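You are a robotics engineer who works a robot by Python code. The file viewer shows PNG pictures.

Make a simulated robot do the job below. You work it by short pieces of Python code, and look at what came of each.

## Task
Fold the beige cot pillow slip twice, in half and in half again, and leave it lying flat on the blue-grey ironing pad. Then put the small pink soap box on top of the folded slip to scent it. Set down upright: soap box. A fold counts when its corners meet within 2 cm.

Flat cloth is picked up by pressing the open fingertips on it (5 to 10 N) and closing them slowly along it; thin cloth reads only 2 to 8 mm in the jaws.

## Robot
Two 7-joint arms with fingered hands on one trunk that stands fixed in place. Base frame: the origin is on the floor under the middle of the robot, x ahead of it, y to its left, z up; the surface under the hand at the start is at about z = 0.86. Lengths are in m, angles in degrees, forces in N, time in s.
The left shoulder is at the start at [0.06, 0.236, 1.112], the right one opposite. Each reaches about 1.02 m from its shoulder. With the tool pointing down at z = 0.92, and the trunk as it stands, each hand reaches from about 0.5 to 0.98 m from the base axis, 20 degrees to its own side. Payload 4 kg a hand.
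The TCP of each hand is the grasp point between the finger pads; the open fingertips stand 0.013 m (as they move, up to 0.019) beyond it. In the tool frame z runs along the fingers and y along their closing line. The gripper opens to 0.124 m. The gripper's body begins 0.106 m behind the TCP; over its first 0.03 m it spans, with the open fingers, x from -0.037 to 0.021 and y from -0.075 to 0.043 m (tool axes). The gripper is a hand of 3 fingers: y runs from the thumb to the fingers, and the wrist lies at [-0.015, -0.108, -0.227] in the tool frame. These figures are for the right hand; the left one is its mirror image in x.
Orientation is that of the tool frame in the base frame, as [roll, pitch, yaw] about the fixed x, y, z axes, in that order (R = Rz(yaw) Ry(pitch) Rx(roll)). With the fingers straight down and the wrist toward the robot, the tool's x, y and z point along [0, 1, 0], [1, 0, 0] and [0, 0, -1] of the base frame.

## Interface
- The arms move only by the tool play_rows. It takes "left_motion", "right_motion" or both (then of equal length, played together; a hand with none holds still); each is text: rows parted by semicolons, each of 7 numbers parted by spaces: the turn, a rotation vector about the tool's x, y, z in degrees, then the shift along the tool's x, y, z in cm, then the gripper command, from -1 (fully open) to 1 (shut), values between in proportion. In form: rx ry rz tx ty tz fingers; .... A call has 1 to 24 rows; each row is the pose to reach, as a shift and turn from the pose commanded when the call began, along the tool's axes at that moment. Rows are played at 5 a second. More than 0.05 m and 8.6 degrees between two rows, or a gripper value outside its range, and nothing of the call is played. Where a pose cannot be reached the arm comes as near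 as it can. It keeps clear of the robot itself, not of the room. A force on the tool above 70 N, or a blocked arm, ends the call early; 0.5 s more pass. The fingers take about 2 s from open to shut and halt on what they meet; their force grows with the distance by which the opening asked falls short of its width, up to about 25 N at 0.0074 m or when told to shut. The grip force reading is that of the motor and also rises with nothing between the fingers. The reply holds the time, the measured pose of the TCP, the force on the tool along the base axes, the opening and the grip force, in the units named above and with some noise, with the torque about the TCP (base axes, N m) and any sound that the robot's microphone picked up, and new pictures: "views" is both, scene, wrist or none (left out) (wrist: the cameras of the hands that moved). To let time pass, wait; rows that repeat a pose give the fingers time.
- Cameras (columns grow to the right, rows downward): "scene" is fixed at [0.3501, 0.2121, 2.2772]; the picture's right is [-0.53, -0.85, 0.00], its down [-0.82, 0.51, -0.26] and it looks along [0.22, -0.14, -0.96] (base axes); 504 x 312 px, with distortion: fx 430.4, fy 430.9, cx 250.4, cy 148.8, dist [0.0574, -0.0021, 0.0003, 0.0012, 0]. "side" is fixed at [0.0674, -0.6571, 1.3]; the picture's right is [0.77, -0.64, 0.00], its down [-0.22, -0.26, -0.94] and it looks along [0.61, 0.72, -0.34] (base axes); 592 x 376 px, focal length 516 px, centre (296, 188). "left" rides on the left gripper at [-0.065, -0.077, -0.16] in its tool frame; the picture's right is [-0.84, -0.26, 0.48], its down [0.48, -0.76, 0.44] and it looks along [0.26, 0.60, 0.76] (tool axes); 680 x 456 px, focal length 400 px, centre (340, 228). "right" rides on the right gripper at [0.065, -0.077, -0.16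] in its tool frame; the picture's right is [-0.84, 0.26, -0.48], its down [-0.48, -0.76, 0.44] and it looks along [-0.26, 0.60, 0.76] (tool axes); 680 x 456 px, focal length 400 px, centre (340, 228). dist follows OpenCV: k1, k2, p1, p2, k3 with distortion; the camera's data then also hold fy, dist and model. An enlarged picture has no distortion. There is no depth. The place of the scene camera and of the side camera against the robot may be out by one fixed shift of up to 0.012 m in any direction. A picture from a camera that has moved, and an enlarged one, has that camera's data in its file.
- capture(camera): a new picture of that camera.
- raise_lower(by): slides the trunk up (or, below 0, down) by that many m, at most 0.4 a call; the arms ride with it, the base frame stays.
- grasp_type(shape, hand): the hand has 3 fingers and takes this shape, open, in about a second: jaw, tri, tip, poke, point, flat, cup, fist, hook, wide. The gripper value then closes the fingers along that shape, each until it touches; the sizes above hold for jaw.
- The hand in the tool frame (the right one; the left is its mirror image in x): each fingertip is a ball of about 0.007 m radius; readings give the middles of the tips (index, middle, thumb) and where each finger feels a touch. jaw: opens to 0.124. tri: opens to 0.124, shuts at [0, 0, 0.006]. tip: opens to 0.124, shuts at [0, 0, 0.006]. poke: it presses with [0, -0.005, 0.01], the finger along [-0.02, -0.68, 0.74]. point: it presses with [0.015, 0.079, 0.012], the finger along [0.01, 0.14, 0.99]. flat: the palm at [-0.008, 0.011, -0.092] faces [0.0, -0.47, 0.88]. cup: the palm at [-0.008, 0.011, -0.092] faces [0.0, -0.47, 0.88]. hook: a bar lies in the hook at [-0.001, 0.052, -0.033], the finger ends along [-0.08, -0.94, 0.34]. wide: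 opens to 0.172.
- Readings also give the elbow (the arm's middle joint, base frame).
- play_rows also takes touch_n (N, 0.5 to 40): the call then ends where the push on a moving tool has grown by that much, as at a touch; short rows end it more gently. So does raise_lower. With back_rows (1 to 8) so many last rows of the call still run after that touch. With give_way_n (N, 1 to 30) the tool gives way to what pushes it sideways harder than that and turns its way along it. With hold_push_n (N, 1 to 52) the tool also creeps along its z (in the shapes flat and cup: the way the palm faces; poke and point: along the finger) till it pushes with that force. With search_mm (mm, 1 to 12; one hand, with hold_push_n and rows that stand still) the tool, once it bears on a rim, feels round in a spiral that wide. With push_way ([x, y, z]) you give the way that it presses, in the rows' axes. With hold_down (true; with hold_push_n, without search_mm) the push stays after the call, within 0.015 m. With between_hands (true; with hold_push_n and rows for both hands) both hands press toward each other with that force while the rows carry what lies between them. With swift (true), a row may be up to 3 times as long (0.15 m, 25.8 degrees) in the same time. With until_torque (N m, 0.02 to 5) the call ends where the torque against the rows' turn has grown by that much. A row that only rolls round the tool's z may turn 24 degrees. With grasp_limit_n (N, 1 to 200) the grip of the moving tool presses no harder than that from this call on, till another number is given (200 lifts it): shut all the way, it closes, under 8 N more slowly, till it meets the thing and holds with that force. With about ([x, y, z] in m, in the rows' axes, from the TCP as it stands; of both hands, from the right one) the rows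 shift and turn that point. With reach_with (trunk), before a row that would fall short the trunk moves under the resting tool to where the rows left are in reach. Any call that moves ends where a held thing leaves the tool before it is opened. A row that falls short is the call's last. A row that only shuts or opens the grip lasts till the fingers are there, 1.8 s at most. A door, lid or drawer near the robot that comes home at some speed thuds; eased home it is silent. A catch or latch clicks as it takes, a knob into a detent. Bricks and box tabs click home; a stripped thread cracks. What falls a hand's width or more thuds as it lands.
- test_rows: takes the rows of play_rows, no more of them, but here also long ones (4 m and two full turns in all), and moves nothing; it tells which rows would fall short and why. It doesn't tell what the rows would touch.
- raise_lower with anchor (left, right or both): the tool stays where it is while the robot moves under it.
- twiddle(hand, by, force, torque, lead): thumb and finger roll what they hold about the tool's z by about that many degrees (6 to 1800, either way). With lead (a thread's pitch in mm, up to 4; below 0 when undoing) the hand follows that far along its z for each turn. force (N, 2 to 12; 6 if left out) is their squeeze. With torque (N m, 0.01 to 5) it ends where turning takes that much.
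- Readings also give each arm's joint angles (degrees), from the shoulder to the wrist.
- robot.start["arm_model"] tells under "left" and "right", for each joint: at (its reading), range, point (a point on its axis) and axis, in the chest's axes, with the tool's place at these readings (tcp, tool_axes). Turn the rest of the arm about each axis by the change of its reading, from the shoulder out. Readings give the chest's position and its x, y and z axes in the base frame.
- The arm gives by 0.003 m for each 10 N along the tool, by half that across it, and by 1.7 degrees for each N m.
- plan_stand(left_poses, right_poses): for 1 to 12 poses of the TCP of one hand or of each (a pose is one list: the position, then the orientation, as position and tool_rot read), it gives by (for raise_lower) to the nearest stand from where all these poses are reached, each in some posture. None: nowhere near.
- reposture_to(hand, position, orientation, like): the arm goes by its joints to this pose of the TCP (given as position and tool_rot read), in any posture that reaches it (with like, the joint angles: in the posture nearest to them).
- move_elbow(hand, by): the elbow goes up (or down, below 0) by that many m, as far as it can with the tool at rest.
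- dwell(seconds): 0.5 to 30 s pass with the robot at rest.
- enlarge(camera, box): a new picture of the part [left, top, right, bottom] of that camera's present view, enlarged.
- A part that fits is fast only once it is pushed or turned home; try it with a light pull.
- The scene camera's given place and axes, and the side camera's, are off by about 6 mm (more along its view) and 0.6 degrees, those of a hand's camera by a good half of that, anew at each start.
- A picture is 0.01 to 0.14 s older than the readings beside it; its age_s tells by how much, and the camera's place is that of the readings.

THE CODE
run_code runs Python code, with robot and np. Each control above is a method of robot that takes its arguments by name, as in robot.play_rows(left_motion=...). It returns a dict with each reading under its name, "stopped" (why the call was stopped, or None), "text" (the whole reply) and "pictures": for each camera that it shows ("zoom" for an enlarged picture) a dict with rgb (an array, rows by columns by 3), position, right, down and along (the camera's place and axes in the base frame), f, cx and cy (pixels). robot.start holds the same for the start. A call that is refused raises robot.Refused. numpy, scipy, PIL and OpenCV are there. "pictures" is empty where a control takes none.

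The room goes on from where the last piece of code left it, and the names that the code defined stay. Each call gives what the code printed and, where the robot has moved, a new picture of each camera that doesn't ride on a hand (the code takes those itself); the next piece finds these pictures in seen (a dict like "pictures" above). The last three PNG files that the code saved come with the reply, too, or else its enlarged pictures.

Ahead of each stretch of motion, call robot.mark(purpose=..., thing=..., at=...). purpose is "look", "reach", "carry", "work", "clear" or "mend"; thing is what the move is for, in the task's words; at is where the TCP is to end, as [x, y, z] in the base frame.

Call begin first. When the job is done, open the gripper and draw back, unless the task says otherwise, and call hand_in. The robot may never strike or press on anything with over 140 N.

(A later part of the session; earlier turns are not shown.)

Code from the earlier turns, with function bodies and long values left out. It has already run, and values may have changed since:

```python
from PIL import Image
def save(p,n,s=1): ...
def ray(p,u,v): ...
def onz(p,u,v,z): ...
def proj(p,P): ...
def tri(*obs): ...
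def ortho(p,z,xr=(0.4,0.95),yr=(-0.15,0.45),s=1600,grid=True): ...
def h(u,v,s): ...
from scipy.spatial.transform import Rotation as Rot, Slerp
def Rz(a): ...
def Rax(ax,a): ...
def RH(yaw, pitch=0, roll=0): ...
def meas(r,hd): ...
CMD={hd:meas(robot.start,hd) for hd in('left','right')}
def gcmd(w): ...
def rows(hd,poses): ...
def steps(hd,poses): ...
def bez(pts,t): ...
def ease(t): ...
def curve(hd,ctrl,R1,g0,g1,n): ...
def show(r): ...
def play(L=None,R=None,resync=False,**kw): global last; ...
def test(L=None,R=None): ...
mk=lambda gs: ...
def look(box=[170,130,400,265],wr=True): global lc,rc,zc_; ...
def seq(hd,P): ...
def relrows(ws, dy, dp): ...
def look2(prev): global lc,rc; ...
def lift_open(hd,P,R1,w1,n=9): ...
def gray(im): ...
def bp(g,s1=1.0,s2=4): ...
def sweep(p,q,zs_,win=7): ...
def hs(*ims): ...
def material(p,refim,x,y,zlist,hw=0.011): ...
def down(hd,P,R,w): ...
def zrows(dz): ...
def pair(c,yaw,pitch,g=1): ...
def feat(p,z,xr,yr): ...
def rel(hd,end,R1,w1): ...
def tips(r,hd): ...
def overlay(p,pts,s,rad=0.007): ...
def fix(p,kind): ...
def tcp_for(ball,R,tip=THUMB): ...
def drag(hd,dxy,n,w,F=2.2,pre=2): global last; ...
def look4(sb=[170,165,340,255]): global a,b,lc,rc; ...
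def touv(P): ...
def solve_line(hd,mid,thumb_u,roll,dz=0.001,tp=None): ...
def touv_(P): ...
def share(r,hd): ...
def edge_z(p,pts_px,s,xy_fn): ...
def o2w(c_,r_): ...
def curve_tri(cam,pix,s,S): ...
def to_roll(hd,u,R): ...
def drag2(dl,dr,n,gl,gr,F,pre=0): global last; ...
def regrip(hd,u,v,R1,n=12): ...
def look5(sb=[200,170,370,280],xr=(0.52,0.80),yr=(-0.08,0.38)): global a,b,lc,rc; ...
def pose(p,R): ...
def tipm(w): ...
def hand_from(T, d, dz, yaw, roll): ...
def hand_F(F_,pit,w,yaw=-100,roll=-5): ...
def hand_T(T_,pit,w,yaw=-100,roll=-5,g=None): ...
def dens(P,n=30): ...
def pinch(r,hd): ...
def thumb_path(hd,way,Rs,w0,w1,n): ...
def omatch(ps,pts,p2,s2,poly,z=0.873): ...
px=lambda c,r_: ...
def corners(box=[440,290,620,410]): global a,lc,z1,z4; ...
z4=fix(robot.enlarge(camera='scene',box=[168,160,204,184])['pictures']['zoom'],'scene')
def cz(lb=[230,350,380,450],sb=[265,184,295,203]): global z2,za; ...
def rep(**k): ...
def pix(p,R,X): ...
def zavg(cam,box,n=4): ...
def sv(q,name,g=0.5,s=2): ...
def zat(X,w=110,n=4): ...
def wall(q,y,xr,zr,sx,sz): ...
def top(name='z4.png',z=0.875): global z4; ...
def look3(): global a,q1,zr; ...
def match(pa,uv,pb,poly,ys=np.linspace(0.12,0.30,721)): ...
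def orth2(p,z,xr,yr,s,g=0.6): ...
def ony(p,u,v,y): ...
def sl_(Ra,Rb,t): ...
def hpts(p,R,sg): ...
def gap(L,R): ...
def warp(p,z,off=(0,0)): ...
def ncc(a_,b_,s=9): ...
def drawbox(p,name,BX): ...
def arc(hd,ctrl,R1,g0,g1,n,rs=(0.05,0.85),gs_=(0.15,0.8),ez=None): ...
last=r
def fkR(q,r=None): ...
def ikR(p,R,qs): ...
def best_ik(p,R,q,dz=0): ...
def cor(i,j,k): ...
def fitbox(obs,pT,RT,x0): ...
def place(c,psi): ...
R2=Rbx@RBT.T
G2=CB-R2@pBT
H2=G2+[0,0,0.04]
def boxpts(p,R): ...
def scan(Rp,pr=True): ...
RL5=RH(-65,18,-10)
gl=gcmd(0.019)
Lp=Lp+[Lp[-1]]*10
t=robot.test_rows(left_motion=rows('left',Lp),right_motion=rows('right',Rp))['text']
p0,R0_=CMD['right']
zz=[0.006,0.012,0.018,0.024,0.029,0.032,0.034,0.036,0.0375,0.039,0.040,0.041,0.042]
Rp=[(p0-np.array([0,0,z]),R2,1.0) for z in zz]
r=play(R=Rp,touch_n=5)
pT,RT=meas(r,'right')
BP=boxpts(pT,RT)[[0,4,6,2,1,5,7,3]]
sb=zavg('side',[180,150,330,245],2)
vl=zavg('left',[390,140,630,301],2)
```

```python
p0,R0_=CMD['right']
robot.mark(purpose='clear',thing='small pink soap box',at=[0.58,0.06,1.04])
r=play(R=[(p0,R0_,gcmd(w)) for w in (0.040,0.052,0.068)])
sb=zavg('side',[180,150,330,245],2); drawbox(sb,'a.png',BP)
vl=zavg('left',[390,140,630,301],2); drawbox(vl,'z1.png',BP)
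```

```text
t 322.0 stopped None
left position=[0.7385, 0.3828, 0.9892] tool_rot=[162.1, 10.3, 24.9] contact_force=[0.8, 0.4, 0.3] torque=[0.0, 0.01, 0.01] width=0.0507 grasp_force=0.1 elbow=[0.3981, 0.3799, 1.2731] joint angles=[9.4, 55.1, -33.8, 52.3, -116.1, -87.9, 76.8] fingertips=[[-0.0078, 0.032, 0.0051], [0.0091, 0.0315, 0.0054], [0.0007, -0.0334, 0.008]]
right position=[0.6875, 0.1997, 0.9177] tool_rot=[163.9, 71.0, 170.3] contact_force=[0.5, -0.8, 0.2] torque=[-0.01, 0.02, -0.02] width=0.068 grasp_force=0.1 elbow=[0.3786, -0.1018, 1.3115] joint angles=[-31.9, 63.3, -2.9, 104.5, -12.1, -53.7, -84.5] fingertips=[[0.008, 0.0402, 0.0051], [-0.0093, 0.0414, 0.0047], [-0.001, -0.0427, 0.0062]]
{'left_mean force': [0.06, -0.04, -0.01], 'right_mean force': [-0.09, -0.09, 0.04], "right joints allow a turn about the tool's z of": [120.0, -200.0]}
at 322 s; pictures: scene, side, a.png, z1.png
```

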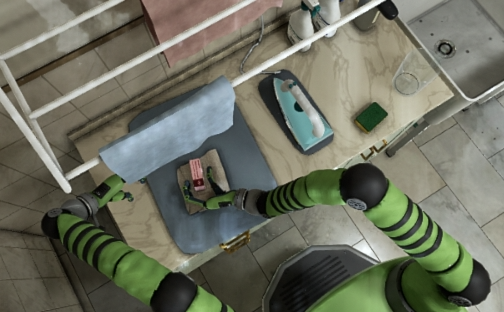

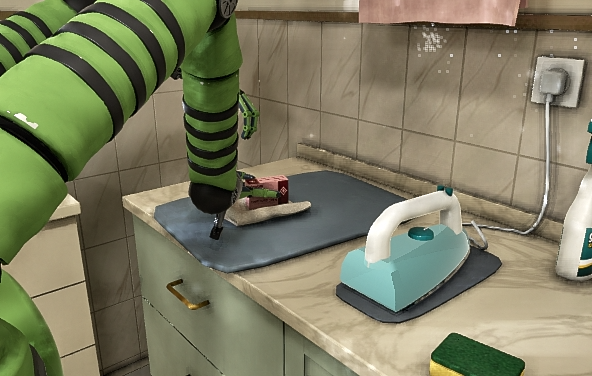

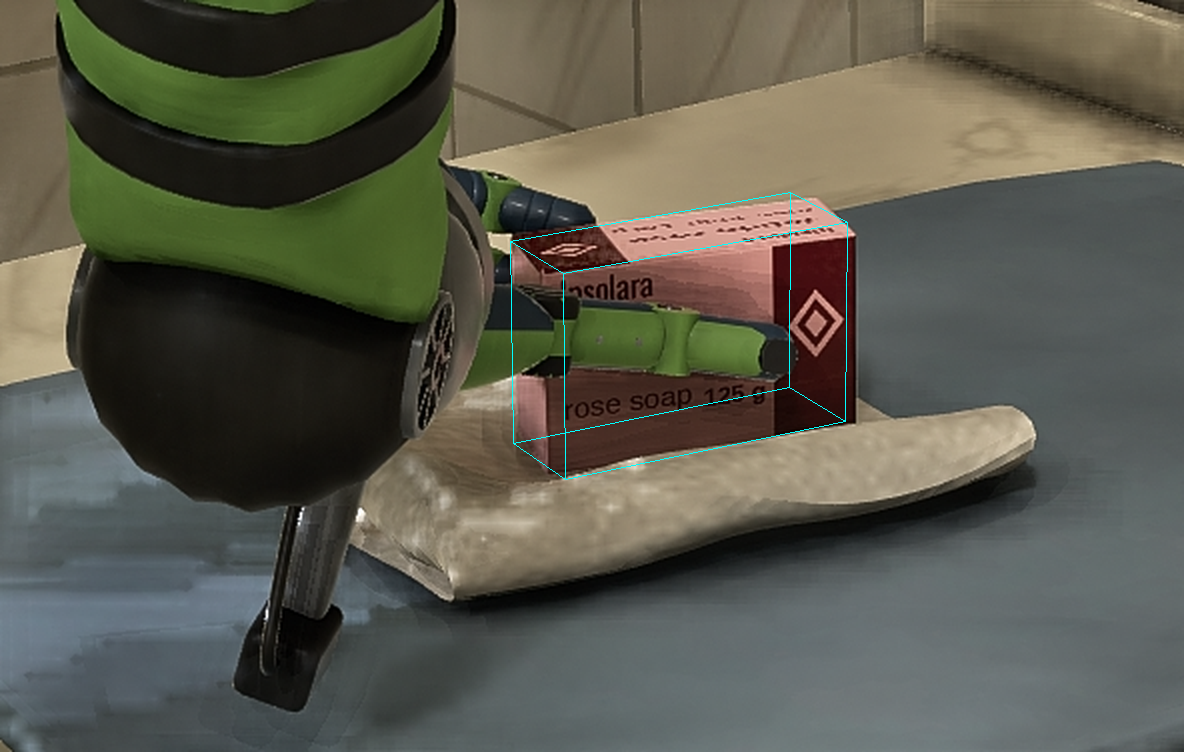

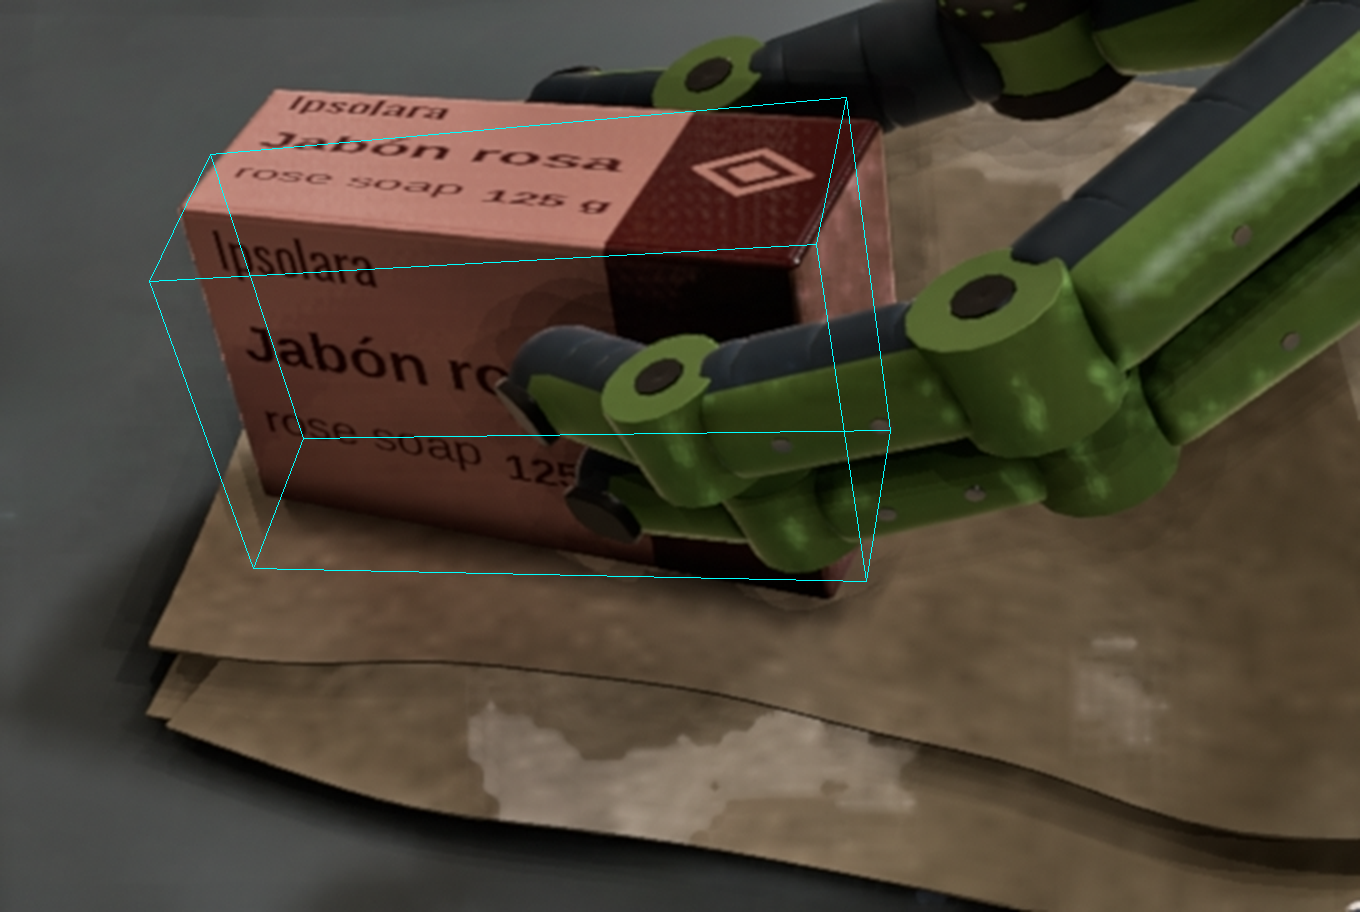

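```python
CMD['right']=meas(last,'right'); p0,R0_=CMD['right']
Rp=arc('right',[p0+[-0.01,0.002,0.06],p0+[-0.03,-0.005,0.12],(0.63,0.04,1.06)],R0_,gcmd(0.068),-1,13,gs_=(0.3,0.9))
print([p.round(3).tolist() for p,_,_ in Rp[:6]],scan(Rp,False))
robot.mark(purpose='clear',thing='small pink soap box',at=[0.63,0.04,1.06])
r=play(R=Rp)
top()
vl=zavg('left',[390,140,630,301],3); sv(vl,'z1.png',0.9)
sb=zavg('side',[195,160,325,243],3); sv(sb,'a.png',1.0)
```

```text
[[0.685, 0.2, 0.929], [0.682, 0.2, 0.944], [0.678, 0.197, 0.962], [0.673, 0.192, 0.982], [0.666, 0.181, 1.0], [0.66, 0.165, 1.017]] 3.4
t 325.1 stopped None
left position=[0.7384, 0.3825, 0.9892] tool_rot=[162.1, 10.3, 24.9] contact_force=[0.0, -0.2, -0.3] torque=[0.01, 0.05, 0.01] width=0.0507 grasp_force=0.1 elbow=[0.3956, 0.3793, 1.2729] joint angles=[9.5, 55.2, -33.8, 52.1, -116.1, -88.0, 76.9] fingertips=[[-0.0078, 0.032, 0.0051], [0.0091, 0.0315, 0.0054], [0.0007, -0.0334, 0.008]]
right position=[0.6282, 0.039, 1.0615] tool_rot=[163.5, 70.9, 169.9] contact_force=[0.7, 0.0, -0.3] torque=[0.0, -0.01, -0.02] width=0.1176 grasp_force=0.1 elbow=[0.2806, -0.2531, 1.4445] joint angles=[-25.3, 31.4, -5.1, 130.5, -24.9, -49.3, -79.0] fingertips=[[0.0083, 0.0686, 0.0052], [-0.0089, 0.0693, 0.0048], [-0.0004, -0.0694, 0.0014]]
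{"right joints allow a turn about the tool's z of": [360.0, -250.0]}
at 328 s; pictures: scene, side, z4.png, z1.png, a.png
```

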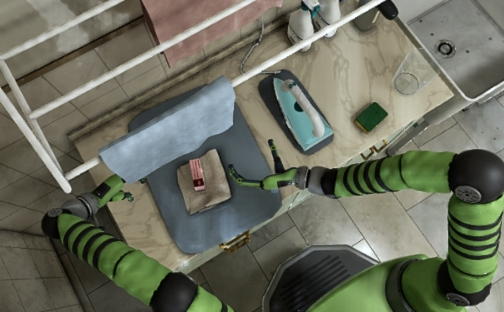

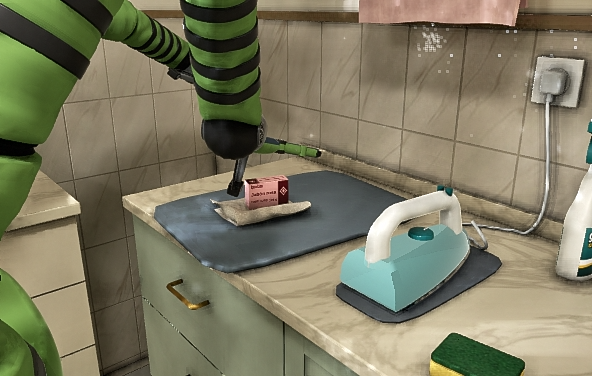

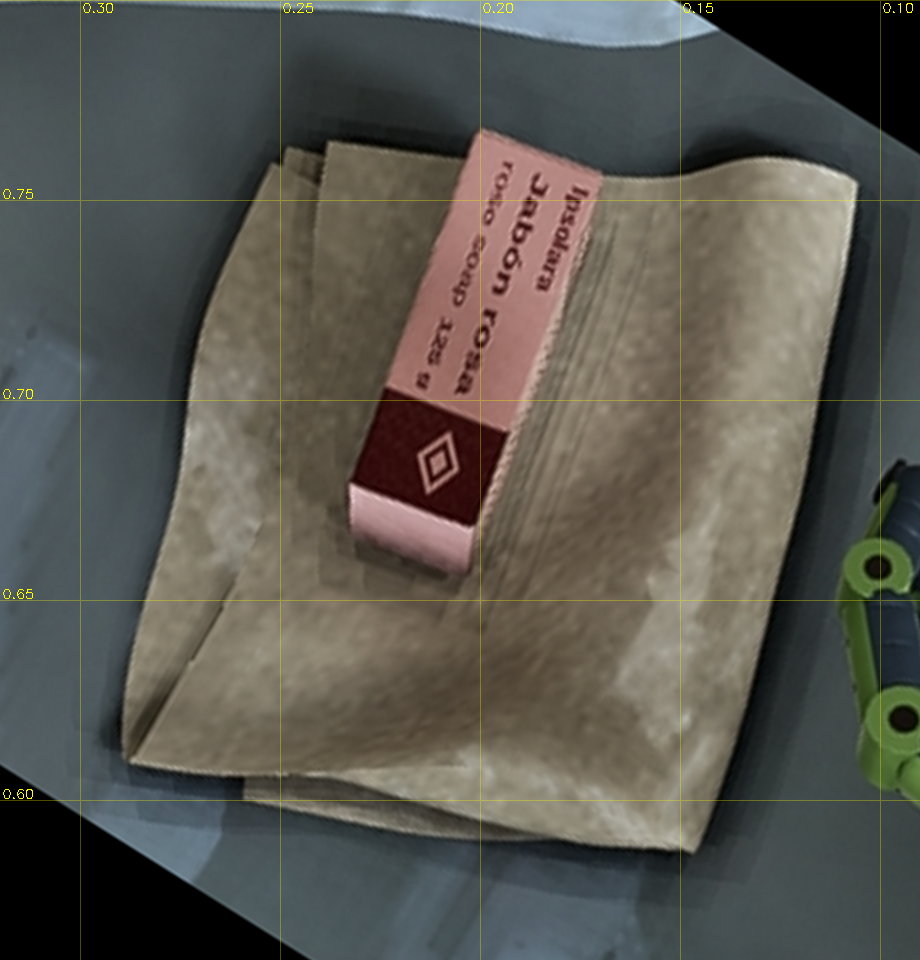

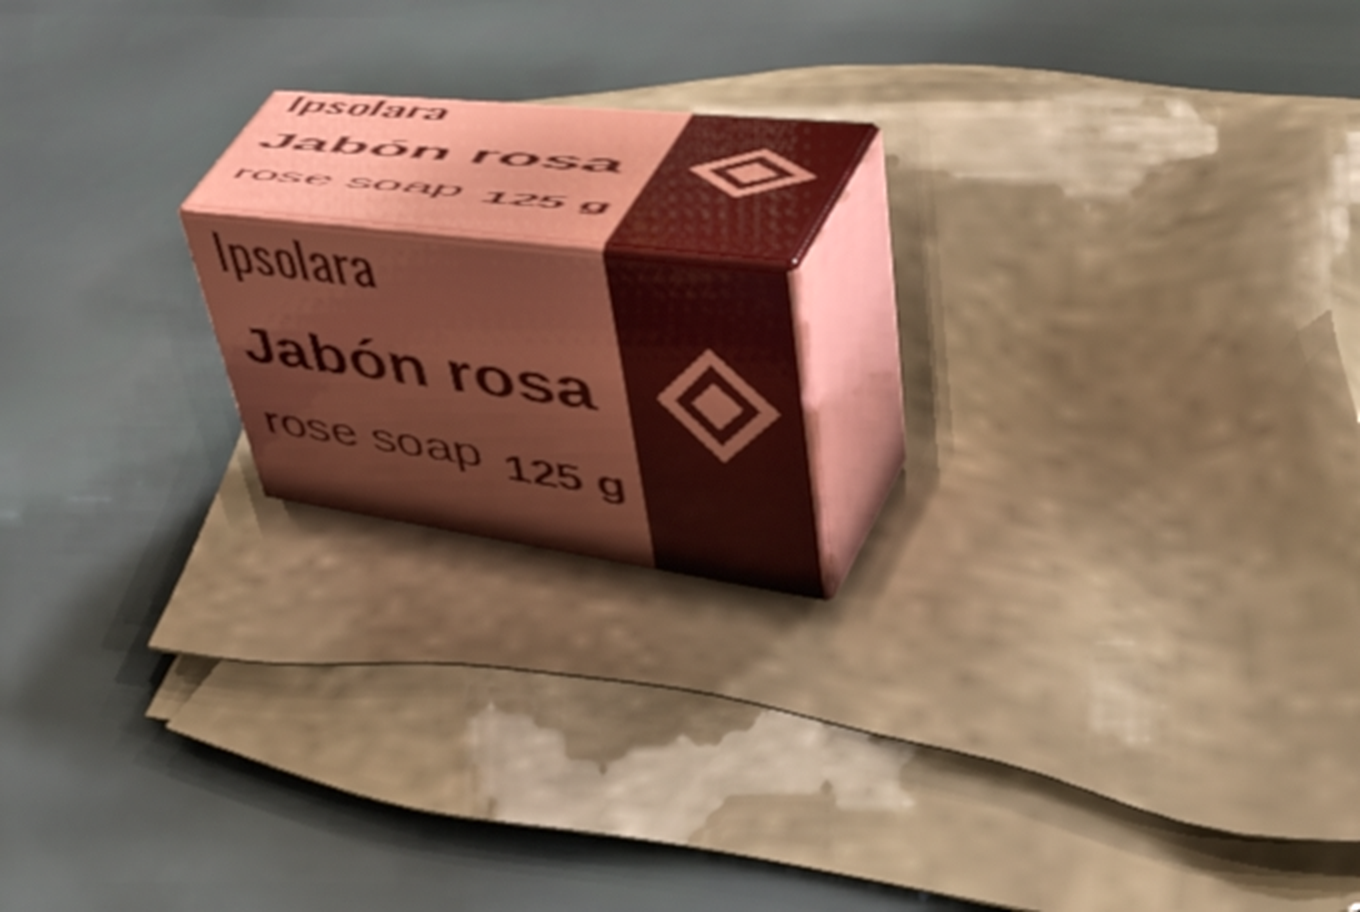

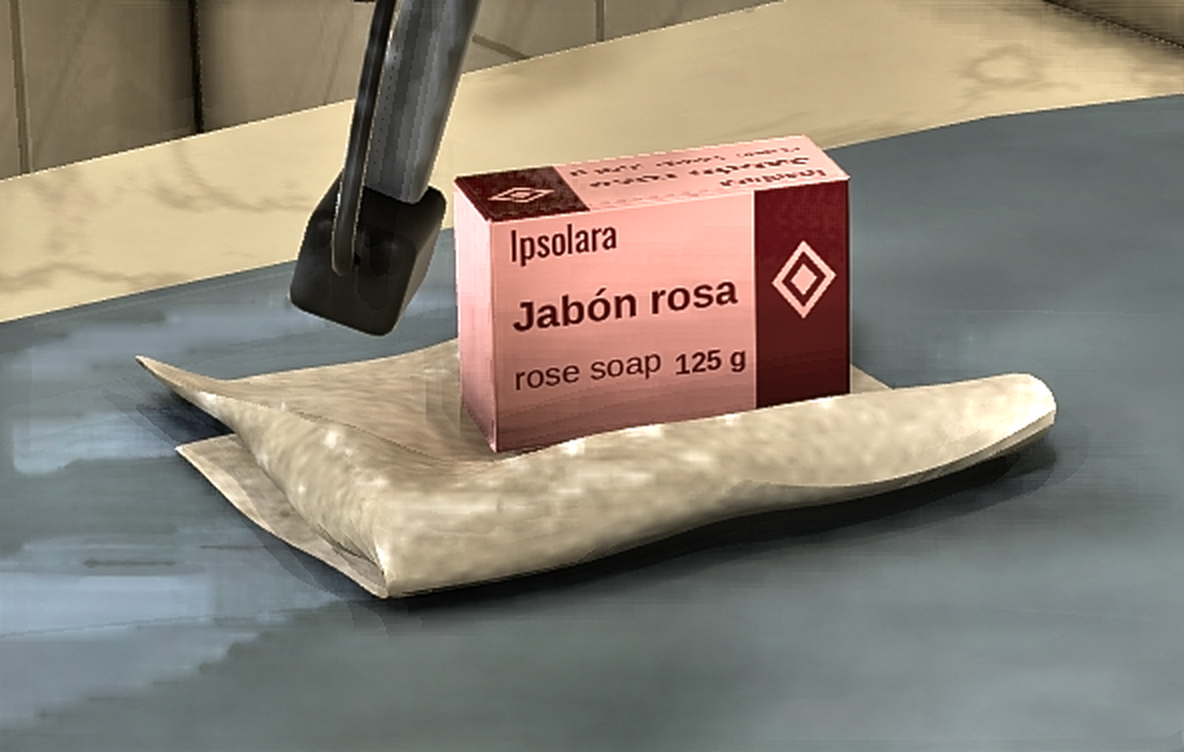

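```python
def sp(u,v):
    X=np.array([0.80-v/4000,0.32-u/4000,0.875]); return proj(z4,X)
Pf={}
for n,l_,s_ in (('TL',(145,716),(287,147)),('BR',(149,645),(328,141)),('TR',(166,728),(271,163))):
    Pf[n]=tri((vl,l_[0]/2,l_[1]/2),(z4,*sp(*s_)))[0]; print(n,Pf[n].round(4))
for a_,b_ in (('TL','BR'),('TL','TR'),('BR','TR')): print(a_,b_,round(float(np.linalg.norm(Pf[a_]-Pf[b_])),4))
obs=[(vl,(1,1,1),(181,209)),(vl,(1,-1,1),(275,90)),(vl,(-1,-1,1),(879,123)),(vl,(-1,1,1),(793,267)),(vl,(-1,1,0),(829,599)),(vl,(1,1,0),(266,495)),(vl,(-1,-1,0),(905,468)),
     (sb,(-1,1,1),(454,180)),(sb,(-1,-1,1),(491,221)),(sb,(1,-1,1),(849,177)),(sb,(1,1,1),(805,135)),(sb,(-1,-1,0),(497,452))]
rcq=vl
xb=fitbox(obs,np.array([0.70,0.2,0.876]),np.eye(3),np.r_[0,0,0,0,0,-0.3,0,0,0]); Rf=Rot.from_rotvec(xb[3:6]).as_matrix()
print('box bottom centre',(np.array([0.70,0.2,0.876])+xb[:3]).round(4),'tilt',np.degrees(np.arccos(Rf[2,2])).round(1))
s_now=robot.capture(camera='scene')['pictures']['scene']['rgb']; s_0=robot.start['pictures']['scene']['rgb']
d_now=robot.capture(camera='side')['pictures']['side']['rgb']; d_0=robot.start['pictures']['side']['rgb']
Image.fromarray(np.vstack([np.array(s_0),np.array(s_now)]).astype(np.uint8)).resize((1008,1248),Image.LANCZOS).save('o0.png')
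Image.fromarray(((np.array(s_0,float)+np.array(s_now,float))/2).astype(np.uint8)).resize((1512,936),Image.LANCZOS).save('o1.png')
```

```text
TL [0.7612 0.248  0.8772]
BR [0.7612 0.2376 0.8821]
TR [0.7568 0.2519 0.8787]
TL BR 0.0114
TL TR 0.0061
BR TR 0.0153
res mm 1.16 side offset [0.0015 0.0051 0.0018]
box bottom centre [0.7021 0.1971 0.8726] tilt 1.6
at 330 s; pictures: o0.png, o1.png
```

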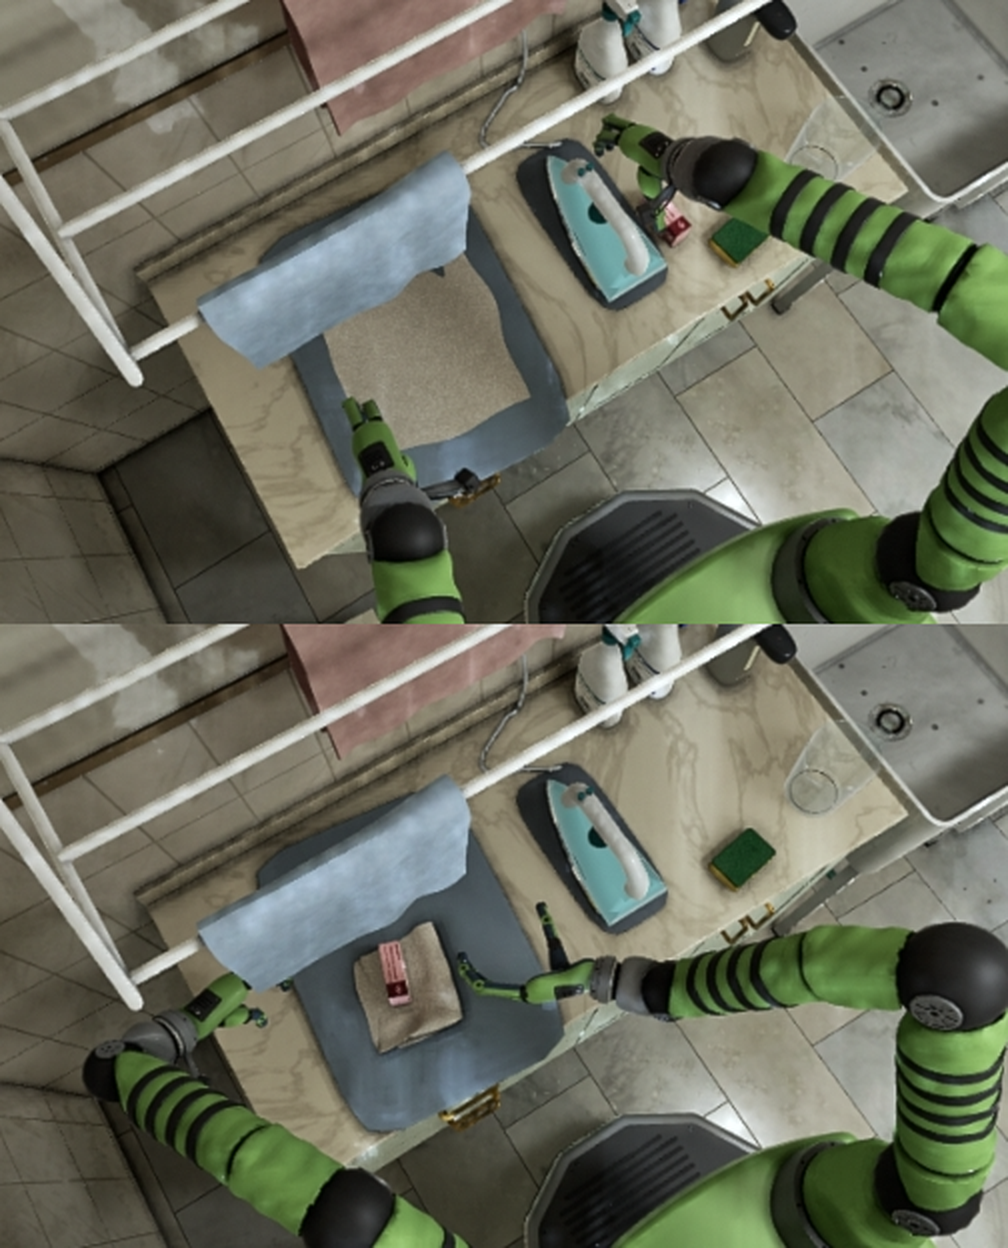

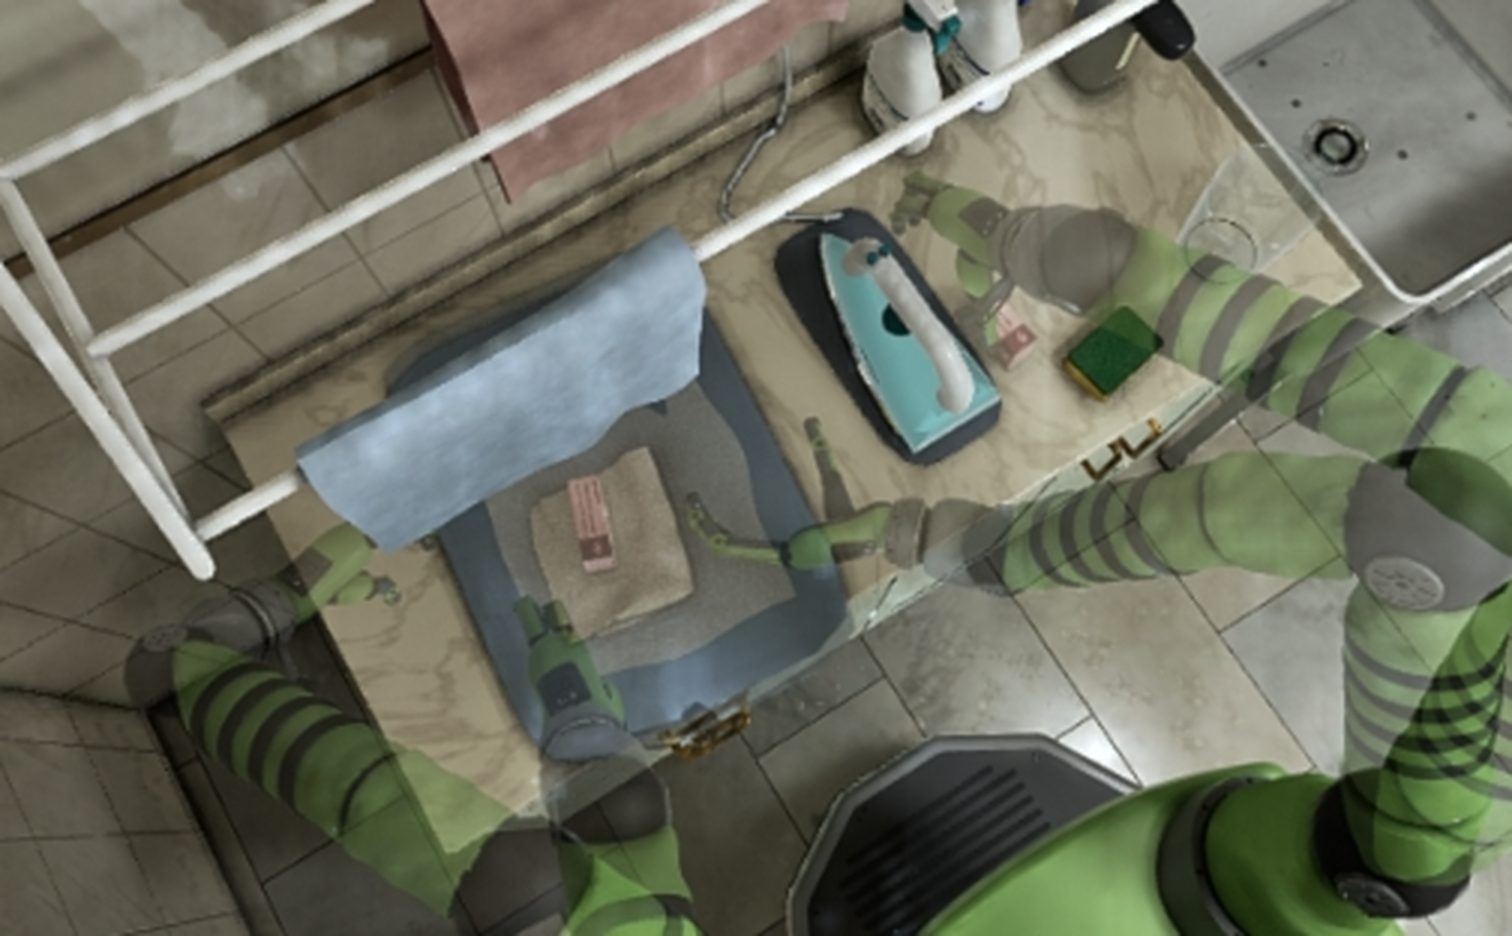

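Request:
hand_in()

```text
Handed in.
```

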